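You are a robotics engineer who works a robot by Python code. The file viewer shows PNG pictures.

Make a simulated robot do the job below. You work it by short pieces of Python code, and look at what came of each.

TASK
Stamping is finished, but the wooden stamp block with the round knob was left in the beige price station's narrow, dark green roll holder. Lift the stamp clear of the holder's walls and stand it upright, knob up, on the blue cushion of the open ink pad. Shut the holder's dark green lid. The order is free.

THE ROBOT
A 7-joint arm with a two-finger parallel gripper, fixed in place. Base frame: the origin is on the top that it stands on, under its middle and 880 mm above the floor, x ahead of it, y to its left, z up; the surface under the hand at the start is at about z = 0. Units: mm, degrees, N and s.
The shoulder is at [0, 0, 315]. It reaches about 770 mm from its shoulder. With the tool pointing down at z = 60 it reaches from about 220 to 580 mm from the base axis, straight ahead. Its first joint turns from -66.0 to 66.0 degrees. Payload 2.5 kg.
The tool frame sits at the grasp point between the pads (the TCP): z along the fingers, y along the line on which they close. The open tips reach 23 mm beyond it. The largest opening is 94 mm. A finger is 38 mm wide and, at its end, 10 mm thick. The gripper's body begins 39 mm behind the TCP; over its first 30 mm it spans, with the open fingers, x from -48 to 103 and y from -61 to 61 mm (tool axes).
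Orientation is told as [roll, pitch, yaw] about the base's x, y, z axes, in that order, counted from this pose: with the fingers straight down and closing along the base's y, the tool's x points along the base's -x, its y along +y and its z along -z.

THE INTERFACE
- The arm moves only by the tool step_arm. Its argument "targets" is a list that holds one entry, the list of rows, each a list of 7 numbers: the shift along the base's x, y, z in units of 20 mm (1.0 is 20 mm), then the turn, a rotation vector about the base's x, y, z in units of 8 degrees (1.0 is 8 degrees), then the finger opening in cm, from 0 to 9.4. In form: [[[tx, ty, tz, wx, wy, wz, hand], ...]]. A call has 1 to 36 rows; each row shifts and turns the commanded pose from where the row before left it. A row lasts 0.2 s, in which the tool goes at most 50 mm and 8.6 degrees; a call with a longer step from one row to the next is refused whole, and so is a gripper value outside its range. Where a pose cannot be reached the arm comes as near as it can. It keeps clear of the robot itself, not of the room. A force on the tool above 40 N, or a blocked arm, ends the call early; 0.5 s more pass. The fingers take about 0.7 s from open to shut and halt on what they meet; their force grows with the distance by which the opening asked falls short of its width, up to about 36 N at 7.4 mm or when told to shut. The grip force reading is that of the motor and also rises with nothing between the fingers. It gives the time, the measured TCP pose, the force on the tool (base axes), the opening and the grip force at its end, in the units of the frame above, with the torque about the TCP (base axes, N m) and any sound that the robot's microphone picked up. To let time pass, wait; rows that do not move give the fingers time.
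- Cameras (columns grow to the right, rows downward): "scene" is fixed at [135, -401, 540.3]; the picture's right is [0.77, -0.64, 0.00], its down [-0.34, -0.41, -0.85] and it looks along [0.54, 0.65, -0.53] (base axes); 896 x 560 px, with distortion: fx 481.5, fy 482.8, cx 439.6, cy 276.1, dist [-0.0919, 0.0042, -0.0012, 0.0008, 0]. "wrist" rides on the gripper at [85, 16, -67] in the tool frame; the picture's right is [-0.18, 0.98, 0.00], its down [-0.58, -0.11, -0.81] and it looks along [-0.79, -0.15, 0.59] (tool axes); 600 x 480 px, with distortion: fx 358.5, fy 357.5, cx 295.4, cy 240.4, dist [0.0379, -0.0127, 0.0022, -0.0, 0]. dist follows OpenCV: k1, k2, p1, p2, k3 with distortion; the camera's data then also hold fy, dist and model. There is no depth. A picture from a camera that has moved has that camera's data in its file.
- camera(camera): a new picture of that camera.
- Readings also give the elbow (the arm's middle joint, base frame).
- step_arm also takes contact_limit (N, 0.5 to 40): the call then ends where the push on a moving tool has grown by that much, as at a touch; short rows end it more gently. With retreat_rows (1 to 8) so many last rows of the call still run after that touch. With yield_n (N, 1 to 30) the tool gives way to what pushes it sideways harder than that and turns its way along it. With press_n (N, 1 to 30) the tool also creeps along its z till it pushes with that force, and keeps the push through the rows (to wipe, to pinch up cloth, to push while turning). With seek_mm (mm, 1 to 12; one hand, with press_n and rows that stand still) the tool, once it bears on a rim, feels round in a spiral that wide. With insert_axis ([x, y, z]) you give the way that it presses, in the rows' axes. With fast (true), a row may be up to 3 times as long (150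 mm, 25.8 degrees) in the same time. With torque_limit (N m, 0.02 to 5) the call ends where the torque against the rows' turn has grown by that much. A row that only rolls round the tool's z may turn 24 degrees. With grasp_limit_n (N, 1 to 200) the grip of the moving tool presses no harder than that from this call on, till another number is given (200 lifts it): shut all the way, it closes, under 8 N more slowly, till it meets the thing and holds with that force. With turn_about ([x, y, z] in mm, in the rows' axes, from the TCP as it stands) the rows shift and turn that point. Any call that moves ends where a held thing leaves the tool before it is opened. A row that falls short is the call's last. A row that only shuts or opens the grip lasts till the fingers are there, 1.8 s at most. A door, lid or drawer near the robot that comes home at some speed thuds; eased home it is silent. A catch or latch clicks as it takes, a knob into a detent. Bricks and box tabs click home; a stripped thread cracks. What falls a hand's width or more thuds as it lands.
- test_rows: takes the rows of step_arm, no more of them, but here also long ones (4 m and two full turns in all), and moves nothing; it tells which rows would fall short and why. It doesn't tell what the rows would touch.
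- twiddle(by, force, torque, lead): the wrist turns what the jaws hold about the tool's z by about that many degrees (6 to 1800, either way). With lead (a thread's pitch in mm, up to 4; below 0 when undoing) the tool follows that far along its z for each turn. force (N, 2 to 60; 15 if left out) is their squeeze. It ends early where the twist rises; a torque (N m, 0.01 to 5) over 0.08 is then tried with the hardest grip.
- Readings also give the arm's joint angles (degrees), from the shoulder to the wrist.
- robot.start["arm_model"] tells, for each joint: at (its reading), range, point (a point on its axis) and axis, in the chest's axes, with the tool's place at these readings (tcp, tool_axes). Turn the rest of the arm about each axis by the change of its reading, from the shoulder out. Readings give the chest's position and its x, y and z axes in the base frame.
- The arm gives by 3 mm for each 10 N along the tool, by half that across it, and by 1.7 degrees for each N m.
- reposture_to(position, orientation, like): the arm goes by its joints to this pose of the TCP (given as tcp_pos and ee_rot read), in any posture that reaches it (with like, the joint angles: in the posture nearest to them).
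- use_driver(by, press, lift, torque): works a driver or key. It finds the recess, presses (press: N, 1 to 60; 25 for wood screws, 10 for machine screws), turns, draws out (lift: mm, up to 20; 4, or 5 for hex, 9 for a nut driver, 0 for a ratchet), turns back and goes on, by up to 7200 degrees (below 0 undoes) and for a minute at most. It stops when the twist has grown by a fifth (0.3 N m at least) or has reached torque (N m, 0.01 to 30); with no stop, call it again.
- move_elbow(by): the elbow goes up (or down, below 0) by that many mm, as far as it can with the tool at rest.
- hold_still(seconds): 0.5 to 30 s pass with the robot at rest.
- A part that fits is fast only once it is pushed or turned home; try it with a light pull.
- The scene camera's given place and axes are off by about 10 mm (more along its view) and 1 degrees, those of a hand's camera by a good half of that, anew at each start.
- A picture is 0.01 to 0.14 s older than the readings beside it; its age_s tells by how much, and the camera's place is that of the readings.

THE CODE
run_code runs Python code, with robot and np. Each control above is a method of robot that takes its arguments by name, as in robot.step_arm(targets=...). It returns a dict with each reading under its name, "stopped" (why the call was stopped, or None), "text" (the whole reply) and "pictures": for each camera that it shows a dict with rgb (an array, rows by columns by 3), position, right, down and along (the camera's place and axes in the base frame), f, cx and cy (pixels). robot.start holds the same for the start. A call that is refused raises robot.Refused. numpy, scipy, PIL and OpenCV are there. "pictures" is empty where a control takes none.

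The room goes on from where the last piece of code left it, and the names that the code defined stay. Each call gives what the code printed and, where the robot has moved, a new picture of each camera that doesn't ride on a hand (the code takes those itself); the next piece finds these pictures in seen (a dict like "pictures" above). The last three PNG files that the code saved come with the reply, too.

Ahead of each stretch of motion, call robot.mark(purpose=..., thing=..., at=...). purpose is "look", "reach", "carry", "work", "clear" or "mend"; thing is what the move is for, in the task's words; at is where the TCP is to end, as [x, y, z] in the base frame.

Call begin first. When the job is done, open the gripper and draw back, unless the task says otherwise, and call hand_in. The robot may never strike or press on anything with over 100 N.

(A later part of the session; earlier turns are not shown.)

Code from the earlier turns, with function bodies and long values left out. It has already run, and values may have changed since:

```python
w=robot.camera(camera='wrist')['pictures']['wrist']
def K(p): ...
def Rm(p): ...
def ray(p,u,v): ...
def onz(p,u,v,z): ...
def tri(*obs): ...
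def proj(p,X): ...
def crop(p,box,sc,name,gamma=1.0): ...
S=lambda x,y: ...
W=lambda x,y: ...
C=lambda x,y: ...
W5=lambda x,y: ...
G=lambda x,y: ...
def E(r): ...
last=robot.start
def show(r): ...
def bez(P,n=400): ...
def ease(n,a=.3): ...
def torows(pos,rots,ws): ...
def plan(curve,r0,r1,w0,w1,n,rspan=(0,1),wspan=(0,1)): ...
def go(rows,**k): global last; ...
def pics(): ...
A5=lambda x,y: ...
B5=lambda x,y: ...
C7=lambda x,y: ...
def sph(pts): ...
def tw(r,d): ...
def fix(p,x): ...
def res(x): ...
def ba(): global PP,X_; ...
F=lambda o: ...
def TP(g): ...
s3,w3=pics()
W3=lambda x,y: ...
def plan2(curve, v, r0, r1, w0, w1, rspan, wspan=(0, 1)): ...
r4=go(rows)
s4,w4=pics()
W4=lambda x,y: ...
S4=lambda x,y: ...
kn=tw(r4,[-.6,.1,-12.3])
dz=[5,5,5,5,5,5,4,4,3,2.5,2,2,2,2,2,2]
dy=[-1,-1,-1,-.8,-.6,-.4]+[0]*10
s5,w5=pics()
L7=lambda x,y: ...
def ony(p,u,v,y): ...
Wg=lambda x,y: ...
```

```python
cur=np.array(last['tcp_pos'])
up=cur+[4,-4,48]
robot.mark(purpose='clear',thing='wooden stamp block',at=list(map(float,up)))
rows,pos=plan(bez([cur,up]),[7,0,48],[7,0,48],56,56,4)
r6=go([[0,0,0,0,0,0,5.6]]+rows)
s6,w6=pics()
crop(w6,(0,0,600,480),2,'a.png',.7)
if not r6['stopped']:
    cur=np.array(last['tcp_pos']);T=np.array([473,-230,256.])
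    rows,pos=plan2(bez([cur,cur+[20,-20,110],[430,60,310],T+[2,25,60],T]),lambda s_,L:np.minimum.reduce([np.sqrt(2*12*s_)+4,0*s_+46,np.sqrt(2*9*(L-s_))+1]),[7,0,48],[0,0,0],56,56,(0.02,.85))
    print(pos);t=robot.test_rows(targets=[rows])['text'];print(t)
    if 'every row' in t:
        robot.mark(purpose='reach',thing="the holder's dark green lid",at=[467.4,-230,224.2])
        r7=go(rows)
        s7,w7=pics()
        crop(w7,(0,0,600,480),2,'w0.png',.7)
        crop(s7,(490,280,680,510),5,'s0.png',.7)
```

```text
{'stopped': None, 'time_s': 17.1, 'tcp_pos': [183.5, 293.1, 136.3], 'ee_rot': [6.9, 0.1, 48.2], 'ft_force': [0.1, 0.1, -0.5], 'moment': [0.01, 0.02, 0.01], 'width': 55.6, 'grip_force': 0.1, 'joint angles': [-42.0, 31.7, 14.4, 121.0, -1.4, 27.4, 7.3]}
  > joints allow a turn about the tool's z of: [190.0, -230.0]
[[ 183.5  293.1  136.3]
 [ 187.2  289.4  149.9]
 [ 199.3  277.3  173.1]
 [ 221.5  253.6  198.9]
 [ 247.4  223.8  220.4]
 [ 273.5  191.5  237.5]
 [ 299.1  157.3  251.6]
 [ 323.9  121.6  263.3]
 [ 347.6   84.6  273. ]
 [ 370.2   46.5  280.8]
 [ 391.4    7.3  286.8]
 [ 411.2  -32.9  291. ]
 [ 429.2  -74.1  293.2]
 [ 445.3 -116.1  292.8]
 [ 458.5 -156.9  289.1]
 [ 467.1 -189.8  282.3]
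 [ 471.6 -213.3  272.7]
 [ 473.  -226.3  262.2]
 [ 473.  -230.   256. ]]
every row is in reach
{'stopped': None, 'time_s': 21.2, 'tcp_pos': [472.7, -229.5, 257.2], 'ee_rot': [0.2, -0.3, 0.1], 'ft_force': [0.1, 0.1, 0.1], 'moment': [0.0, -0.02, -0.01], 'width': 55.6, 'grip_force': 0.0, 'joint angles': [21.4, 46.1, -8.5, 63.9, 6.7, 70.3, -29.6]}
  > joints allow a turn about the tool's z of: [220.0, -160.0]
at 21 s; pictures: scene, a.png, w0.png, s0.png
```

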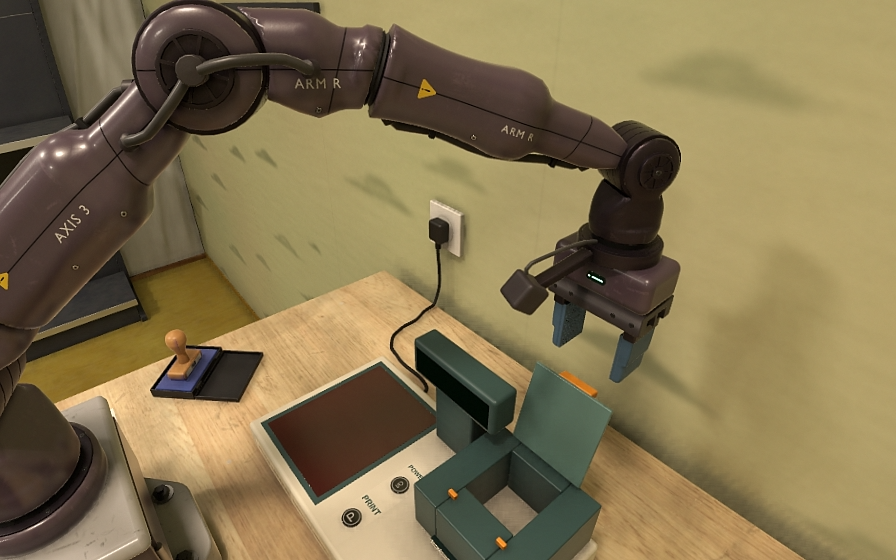

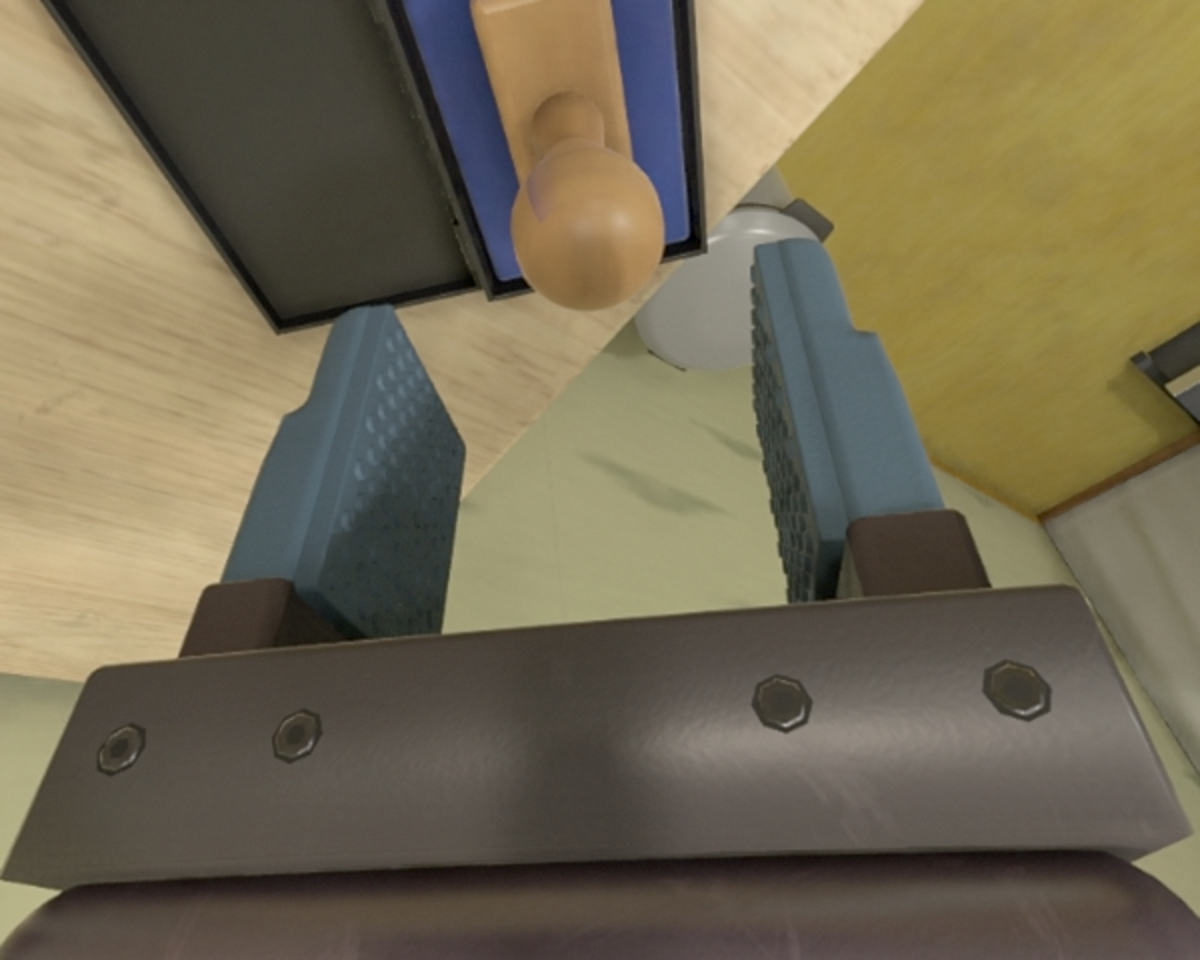

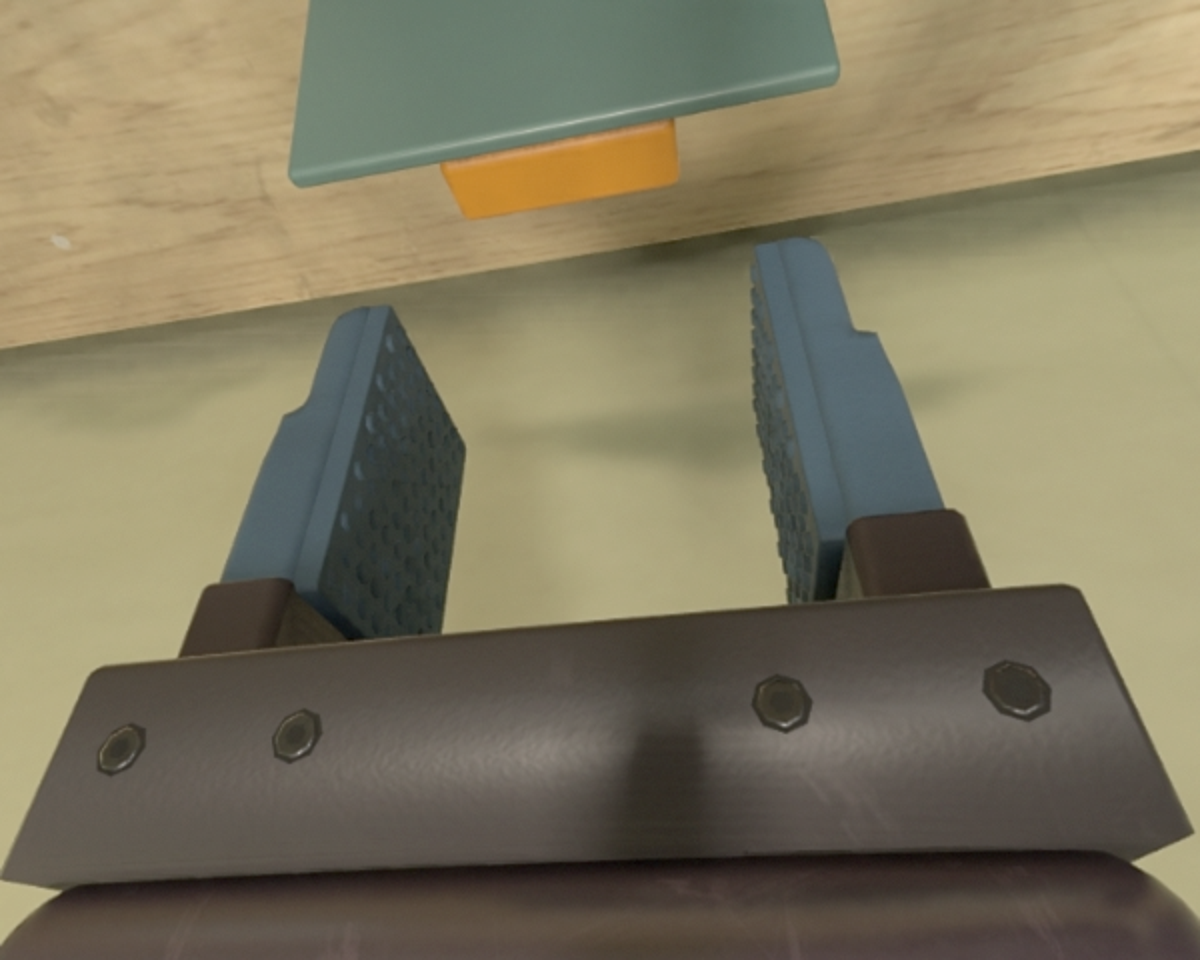

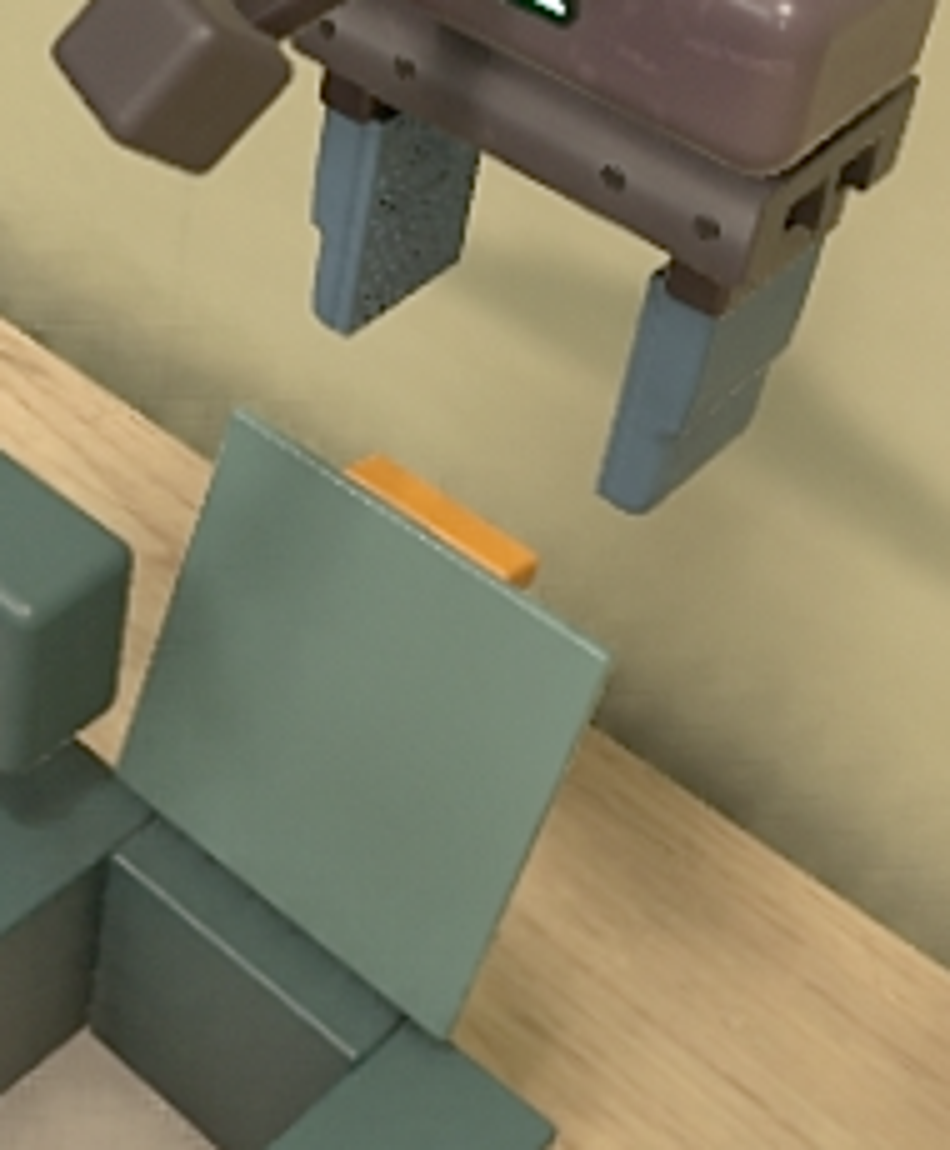

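```python
W7=lambda x,y:(w7,x/2-.5,y/2-.5)
S7=lambda x,y:(s7,490+x/5-.5,280+y/5-.5)
print('tab outer L',tri(F(L7(462,178)),F(W7(680,182))))
print('tab outer R',tri(F(L7(686,328)),F(W7(468,221))))
print('lid outer L',tri(F(L7(265,113)),F(W7(839,82))))
print('lid outer R',tri(F(L7(786,463)),F(W7(296,188))))
print('lid inner R',tri(F(L7(779,469)),F(W7(287,175))))
print('tip L',tri(F(S7(347,337)),F(W7(755,245))),tw(r7,[-18.4,28.3,-23]))
print('tip R',tri(F(S7(598,492)),F(W7(390,305))),tw(r7,[-18.4,-28.3,-23]))
```

```text
tab outer L (array([ 460. , -209.7,  207. ]), [0.1, 0.1])
tab outer R (array([ 459.8, -248.9,  206.9]), [0.6, 0.6])
lid outer L (array([ 446.2, -184.3,  210.3]), [0.4, 0.4])
lid outer R (array([ 445.4, -274.1,  211.1]), [0.9, 0.9])
lid inner R (array([ 443.1, -274.2,  211.6]), [0.6, 0.6])
tip L (array([ 456.3, -200.1,  233. ]), [0.2, 0.2]) [ 454.4 -201.2  234.2]
tip R (array([ 456.4, -258.3,  233. ]), [0.3, 0.3]) [ 454.5 -257.8  234. ]
at 21 s; pictures: none, as the robot has not moved
```

```python
cur=np.array(last['tcp_pos'])
rows,pos=plan(bez([cur,cur+[-2,0,-22],cur+[-7.8,0,-32.9]]),[0,0,0],[0,0,0],56,48,7,wspan=(0,.4))
r8=go(rows,contact_limit=3)
if not r8['stopped']:
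    r8=go([[0,0,0,0,0,0,0]],grasp_limit_n=6)
s8,w8=pics()
crop(w8,(0,0,600,480),2,'w0.png',.7)
crop(s8,(490,280,680,510),5,'s0.png',.7)
```

```text
{'stopped': None, 'time_s': 23.1, 'tcp_pos': [465.1, -229.8, 221.9], 'ee_rot': [0.1, -0.3, 0.1], 'ft_force': [-0.4, 1.1, 0.4], 'moment': [0.02, 0.0, -0.02], 'width': 47.8, 'grip_force': 0.1, 'joint angles': [21.7, 47.0, -8.2, 69.2, 6.9, 64.1, -30.4]}
  > joints allow a turn about the tool's z of: [230.0, -160.0]
{'stopped': None, 'time_s': 24.1, 'tcp_pos': [465.0, -229.6, 221.8], 'ee_rot': [0.2, -0.3, 0.1], 'ft_force': [-0.6, -0.1, 0.5], 'moment': [0.05, 0.01, 0.0], 'width': 39.7, 'grip_force': 4.1, 'joint angles': [21.7, 47.0, -8.2, 69.3, 6.9, 64.1, -30.4]}
  > mean force: [-0.08, 0.27, -0.27]
  > joints allow a turn about the tool's z of: [230.0, -160.0]
at 24 s; pictures: scene, w0.png, s0.png
```

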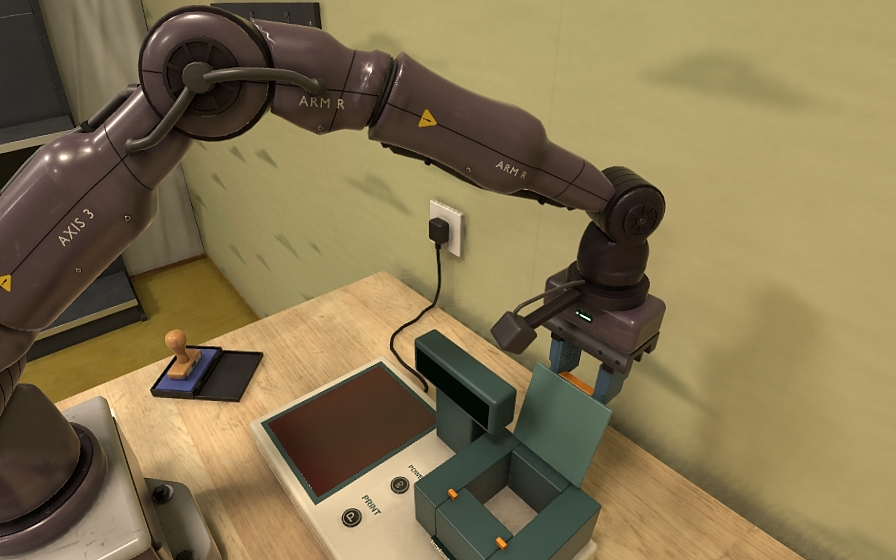

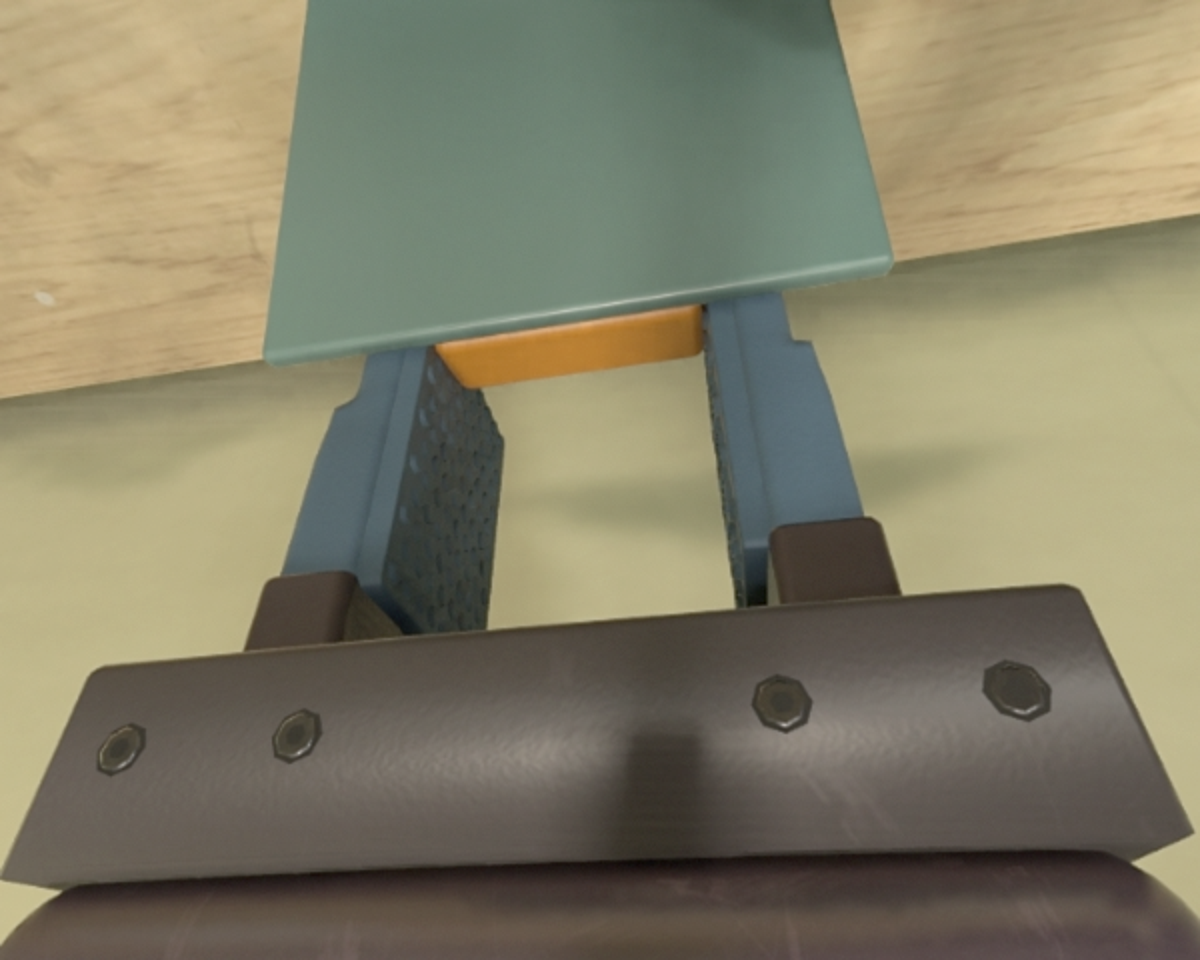

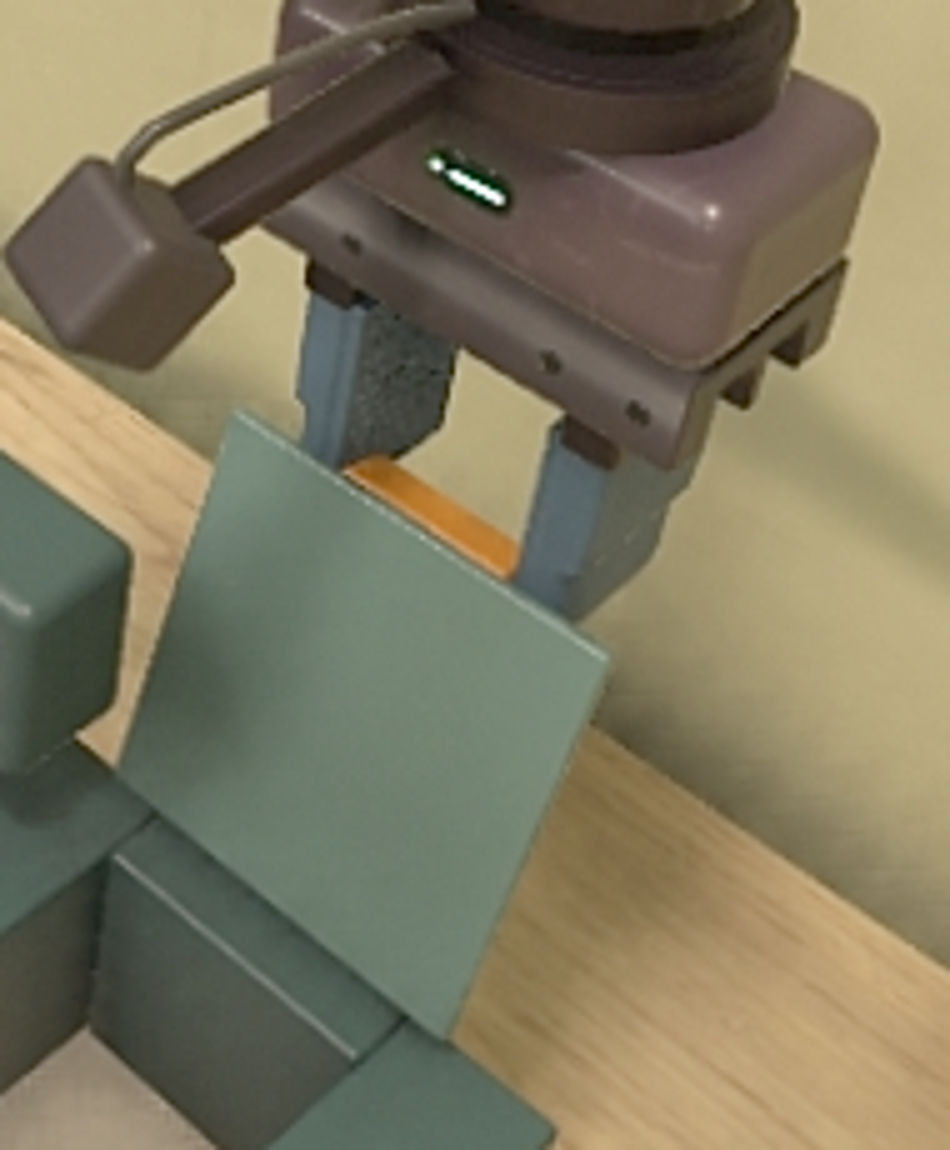

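```python
cur=np.array(last['tcp_pos'])
rad=np.hypot(33,85.6);a0=np.degrees(np.arctan2(85.6,-33))
def arc(d):
    a=np.radians(a0-d);d=np.asarray(d,float)
    return np.stack([-rad*np.cos(a)-33+1.0*np.clip((d-60)/30,0,1),0*a,rad*np.sin(a)-85.6+1.5*np.clip(d/30,0,1)],-1)+cur
print(arc(94.),arc(105.))
rows,pos=plan(arc(np.linspace(0,94,200)),[0,0,0],[0,0,0],0,0,18)
robot.mark(purpose='work',thing="the holder's dark green lid",at=list(map(float,arc(105.))))
r9=go(rows)
s9,w9=pics()
crop(w9,(0,0,600,480),2,'w0.png',.7)
crop(s9,(400,380,630,560),5,'s0.png',.7)
```

```text
[ 345.3 -229.6  164.6] [ 341.8 -229.6  147.4]
{'stopped': None, 'time_s': 28.1, 'tcp_pos': [345.6, -229.7, 167.6], 'ee_rot': [0.1, -0.3, 0.1], 'ft_force': [-0.5, -0.4, 0.6], 'moment': [0.01, 0.0, 0.0], 'width': 39.7, 'grip_force': 4.2, 'joint angles': [27.3, 35.5, -8.2, 103.4, 7.4, 41.6, -39.7]}
  > joints allow a turn about the tool's z of: [250.0, -160.0]
at 28 s; pictures: scene, w0.png, s0.png
```

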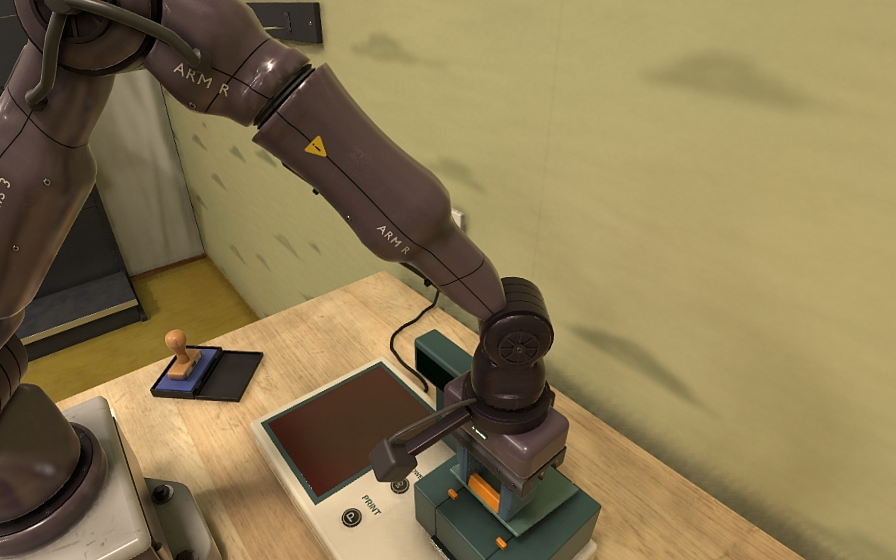

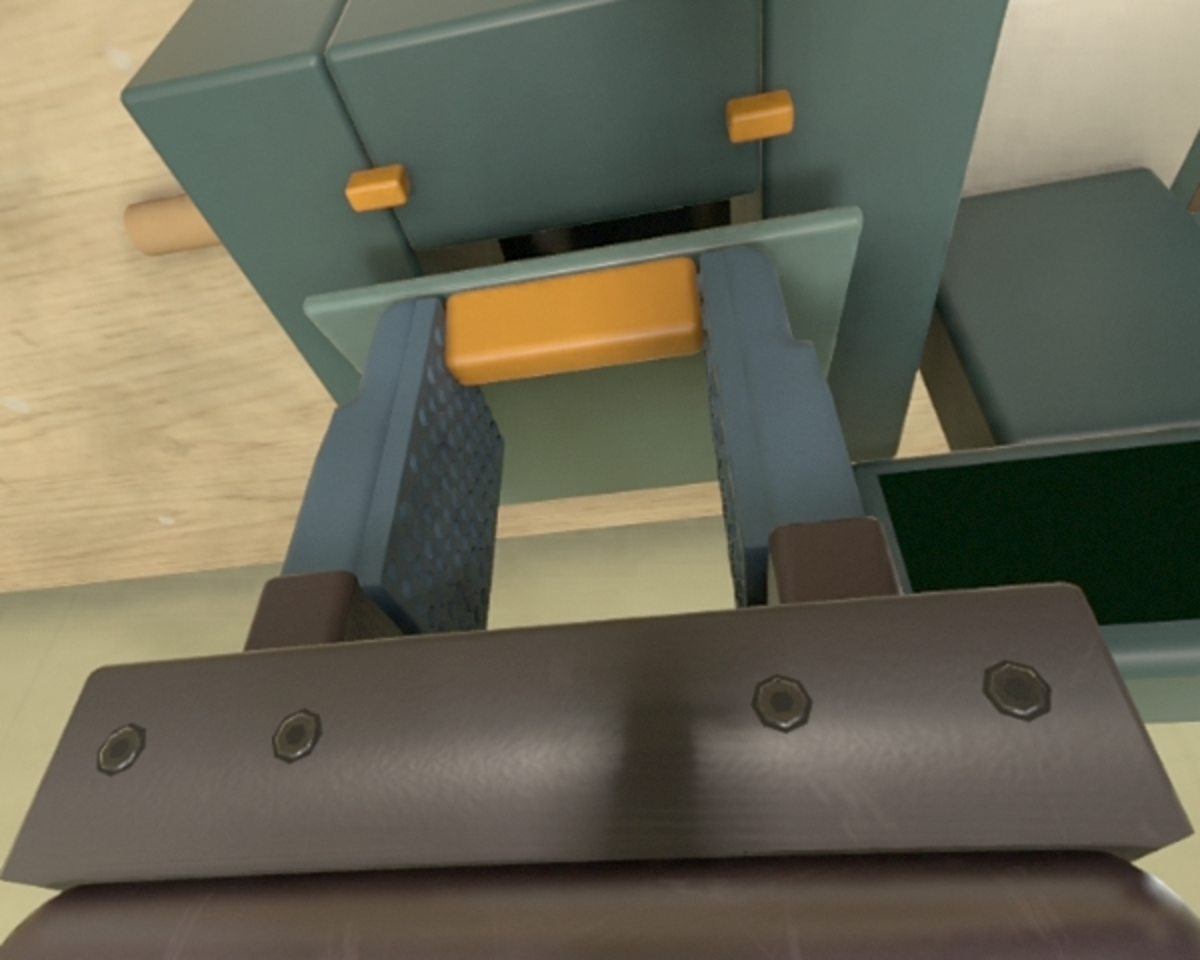

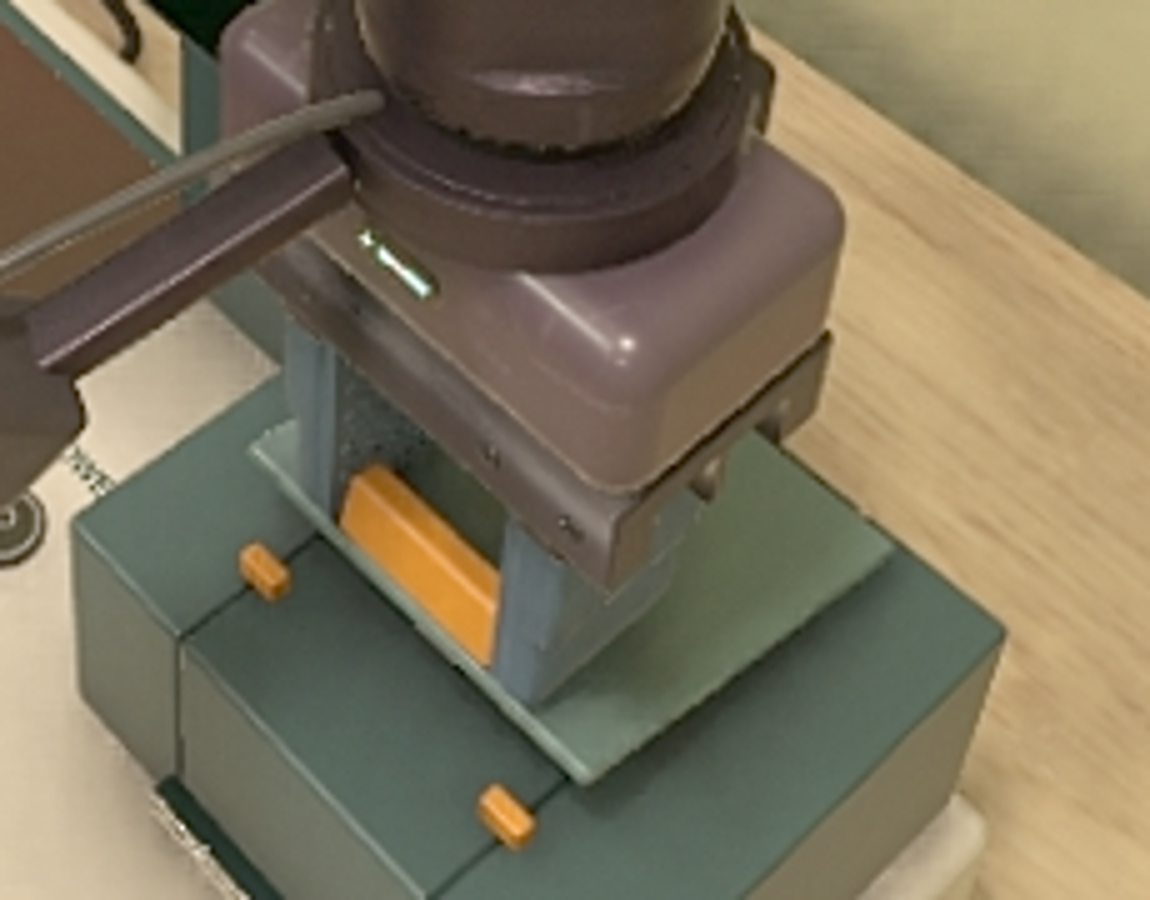

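```python
W9=lambda x,y:(w9,x/2-.5,y/2-.5)
S9=lambda x,y:(s9,400+x/5-.5,380+y/5-.5)
print('lid lower R',tri(F(W9(305,297)),F(S9(586,786))),'L',tri(F(W9(859,206)),F(S9(249,455))))
print('tip',tri(F(W9(442,296)),F(S9(494,672))))
dz=[3,4,4,3,3,2.5,2,2,1.5,1.5,1.5,1.5,1]
dx=[-.5,-.5,-.4,-.2]+[0]*9
r10=go([[b/20,0,-a/20,0,0,0,0] for a,b in zip(dz,dx)],contact_limit=7)
s10,w10=pics()
crop(w10,(0,0,600,480),2,'w0.png',.7)
crop(s10,(400,380,630,560),5,'s0.png',.7)
```

```text
lid lower R (array([ 326.5, -274.7,  137.6]), [0.3, 0.3]) L (array([ 327.4, -184.5,  136.1]), [0.1, 0.1])
tip (array([ 327.9, -250.5,  141.3]), [0.4, 0.4])
{'stopped': "stopped in row 12: the force on the tool changed by as much as was asked; the commanded pose now lies on the row's line, as far along as the tool got", 'time_s': 31.0, 'tcp_pos': [344.7, -230.7, 142.2], 'ee_rot': [0.0, 0.0, 0.2], 'ft_force': [0.5, 0.9, -0.5], 'moment': [-0.04, -0.03, -0.01], 'width': 39.7, 'grip_force': 4.4, 'joint angles': [27.7, 38.8, -7.7, 103.5, 7.8, 38.3, -39.9]}
  > joints allow a turn about the tool's z of: [250.0, -170.0]
  > heard: click
  > stopped in row 12: the force on the tool changed by as much as was asked; the commanded pose now lies on the row's line, as far along as the tool got
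at 31 s; pictures: scene, w0.png, s0.png
```

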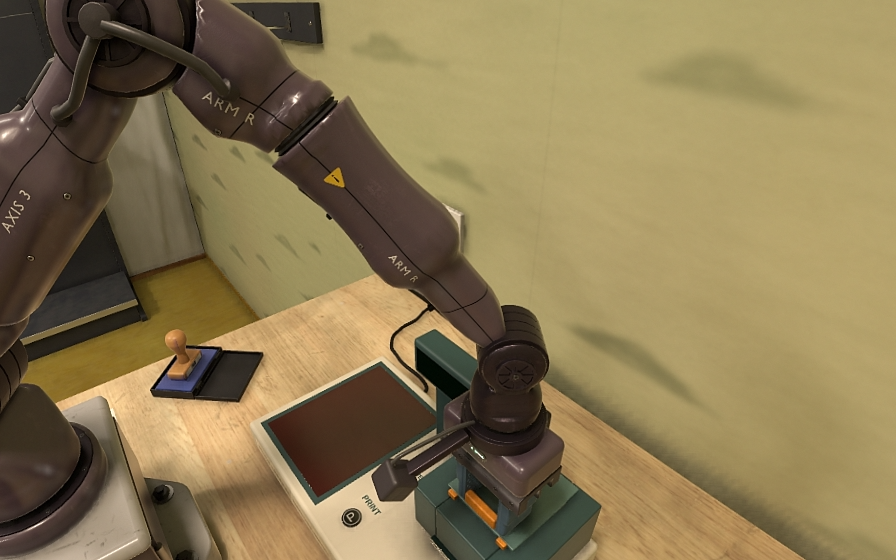

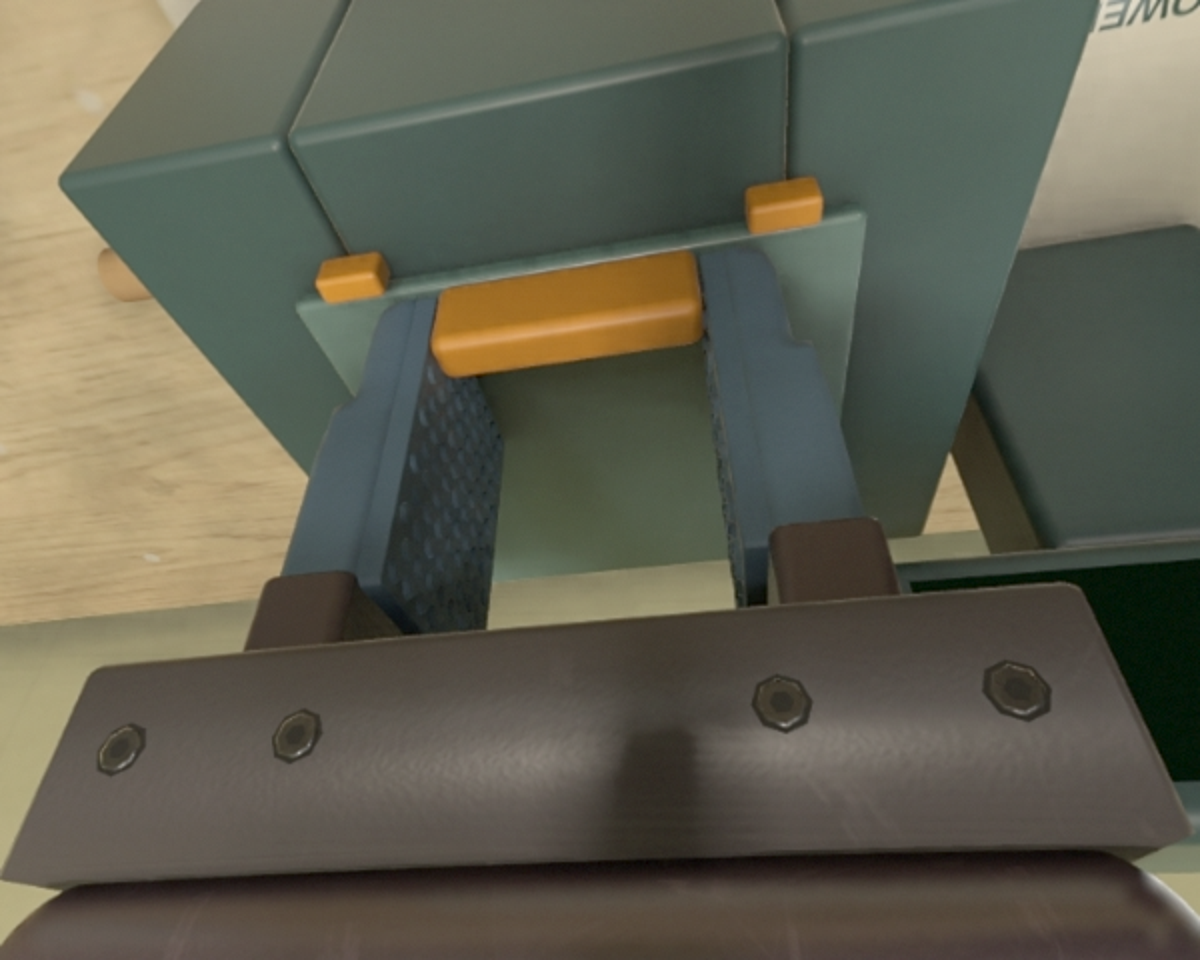

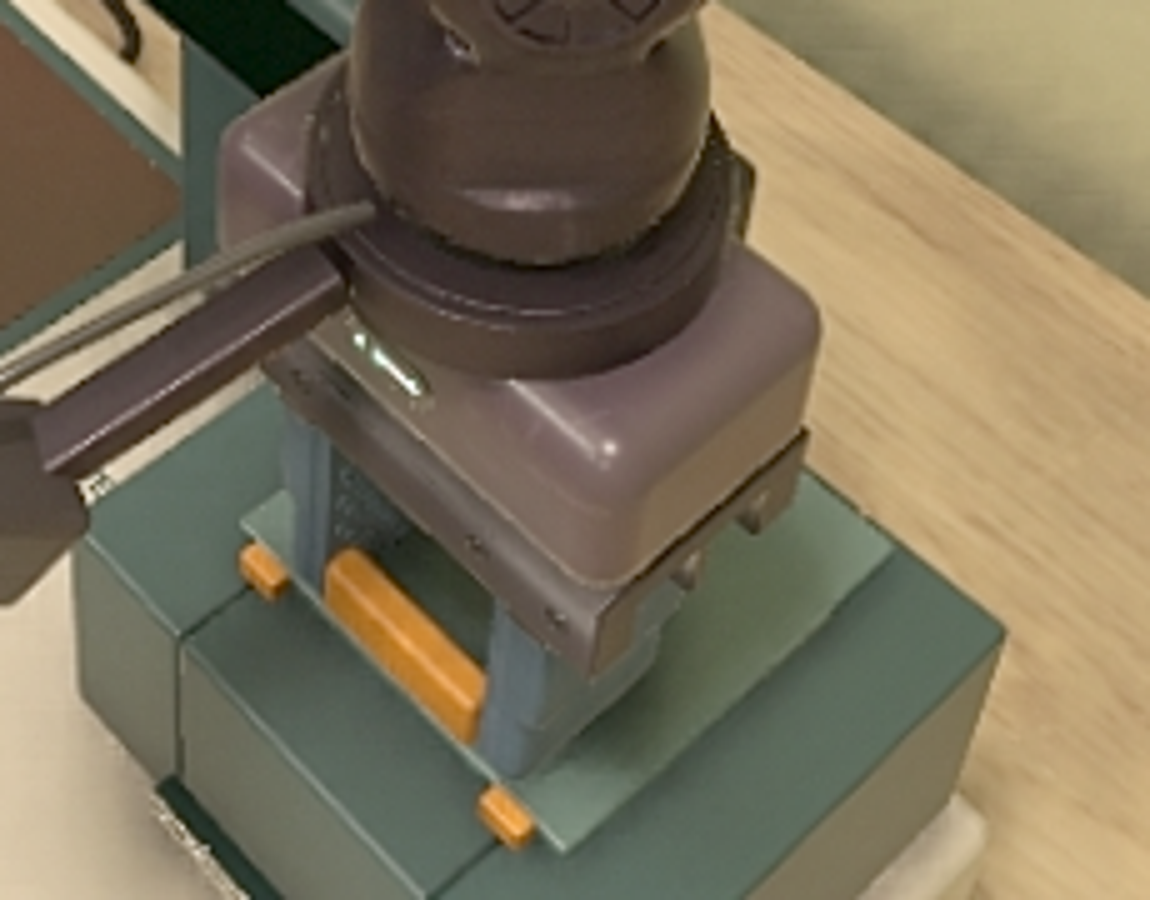

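```python
cur=np.array(last['tcp_pos']);T=np.array([325,-195,290.])
rows,pos=plan(bez([cur,cur+[0,0,90],T]),[0,0,0],[0,0,0],50,94,8,wspan=(.15,.8))
robot.mark(purpose='clear',thing="the holder's dark green lid",at=list(map(float,T)))
r11=go([[0,0,0,0,0,0,5.0]]+rows)
s11,w11=pics()
crop(w11,(0,0,600,480),2,'w0.png',.7)
crop(s11,(400,380,630,560),5,'s0.png',.7)
crop(s11,(120,300,300,420),6,'s1.png',.7)
```

```text
{'stopped': None, 'time_s': 33.5, 'tcp_pos': [323.3, -194.2, 288.6], 'ee_rot': [0.1, 0.1, 0.2], 'ft_force': [-1.2, -0.5, 0.3], 'moment': [0.0, -0.03, 0.0], 'width': 93.9, 'grip_force': 0.0, 'joint angles': [22.9, 16.2, -9.6, 106.0, 3.2, 58.2, -33.9]}
  > joints allow a turn about the tool's z of: [250.0, -150.0]
at 33 s; pictures: scene, w0.png, s0.png, s1.png
```

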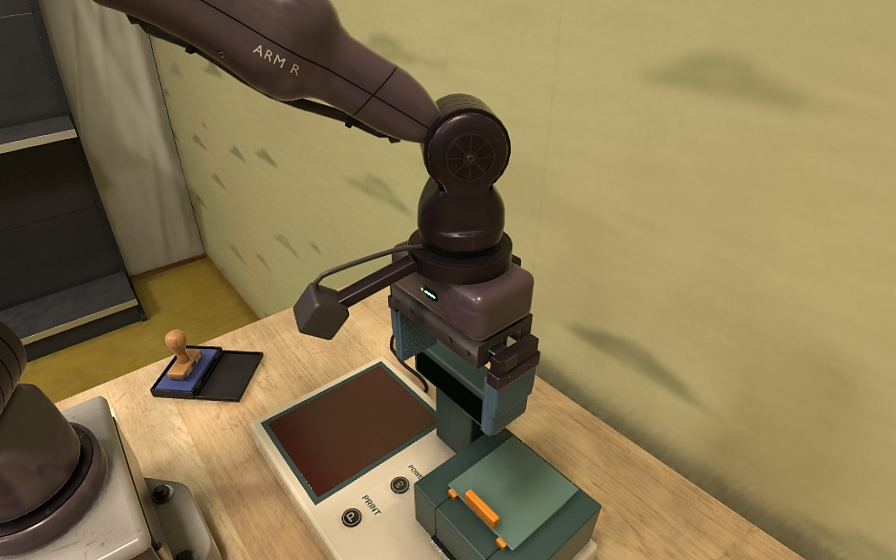

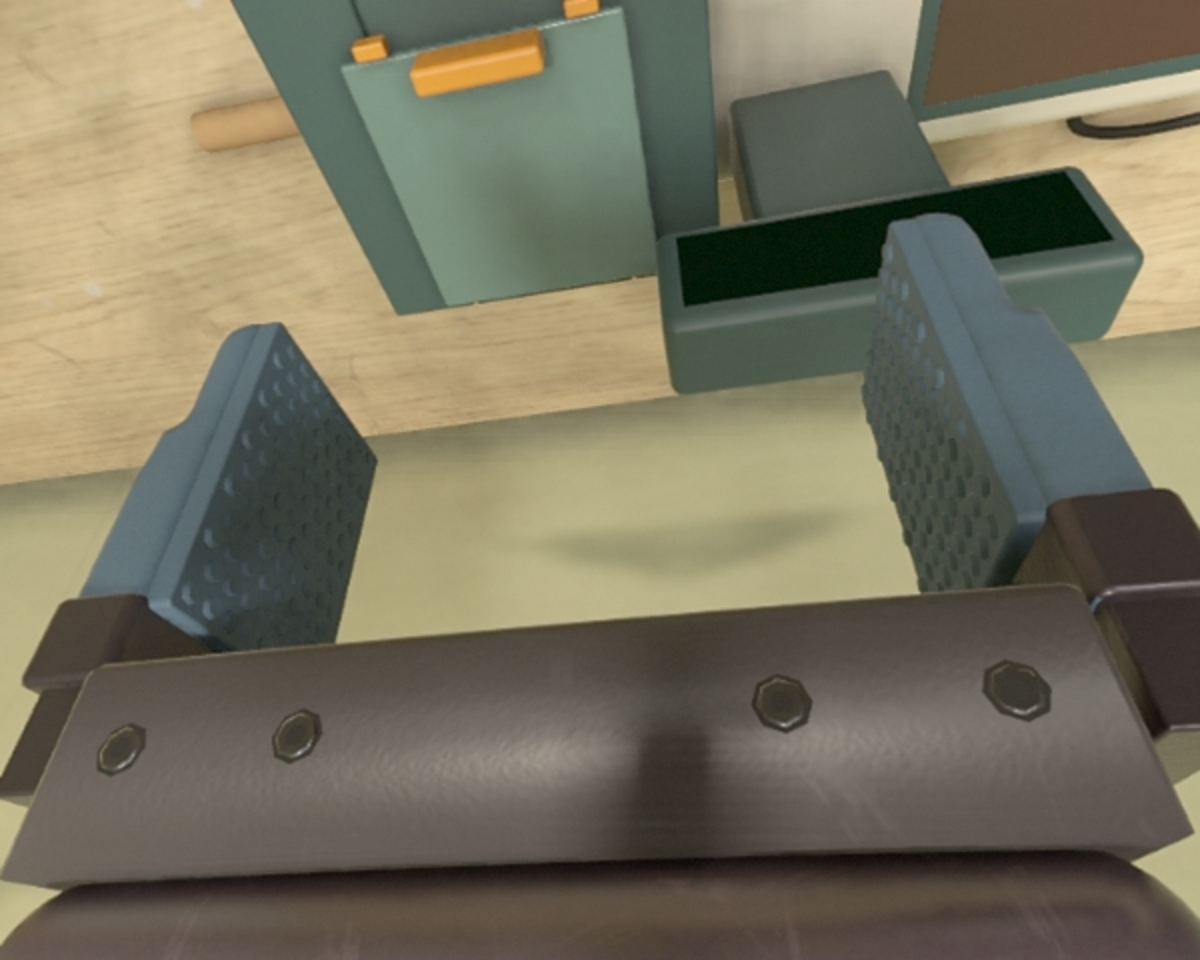

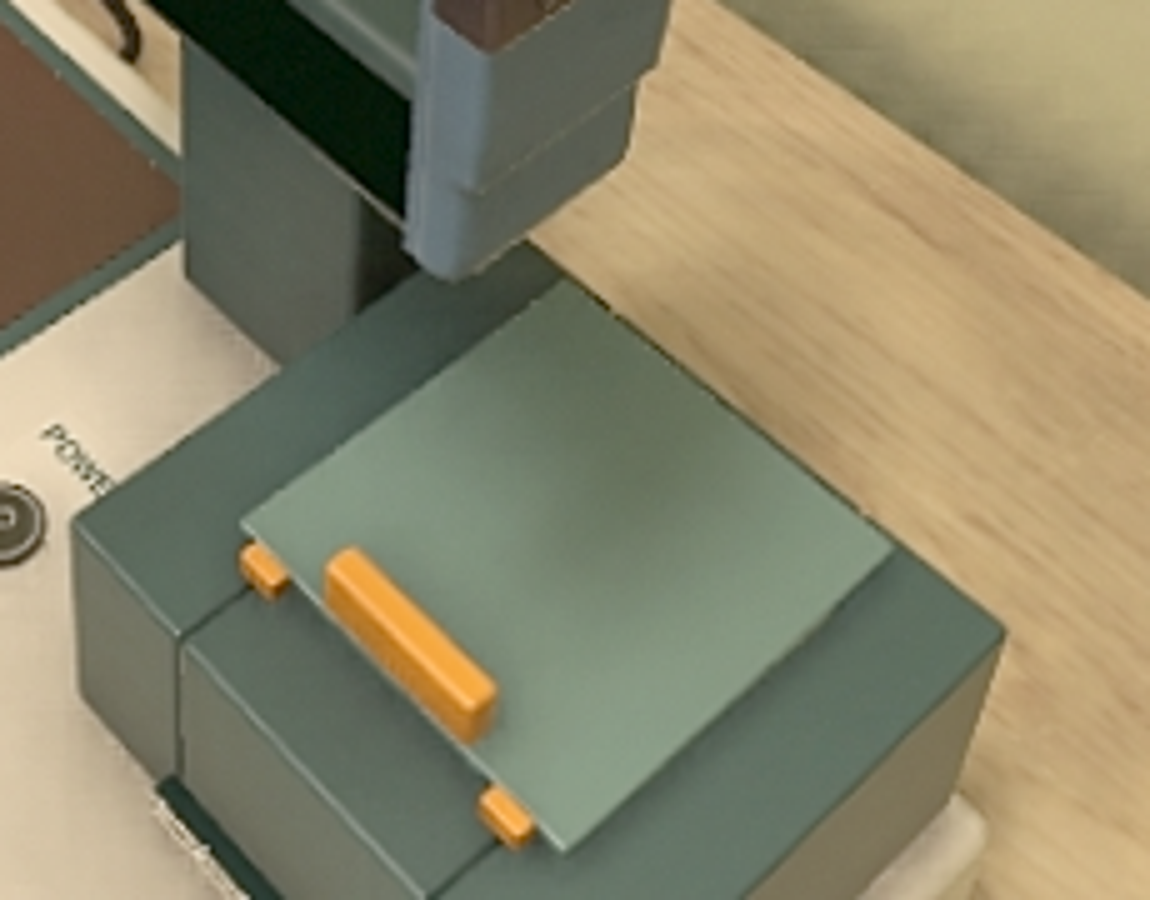

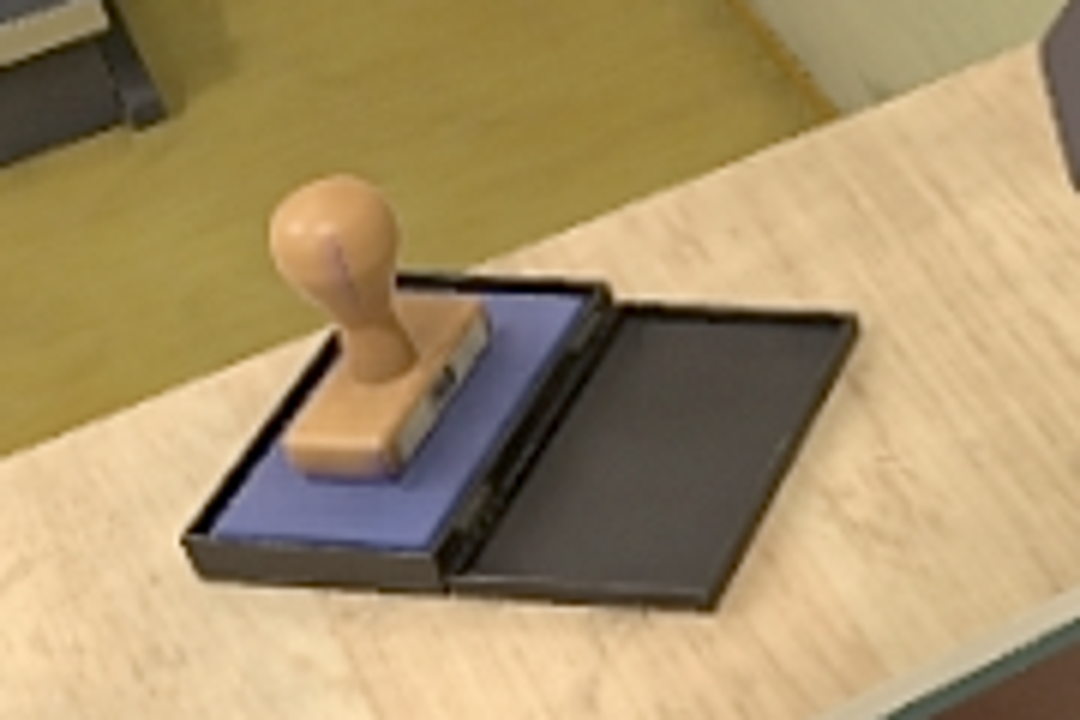

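Request:
hand_in()

```text
Handed in.
```

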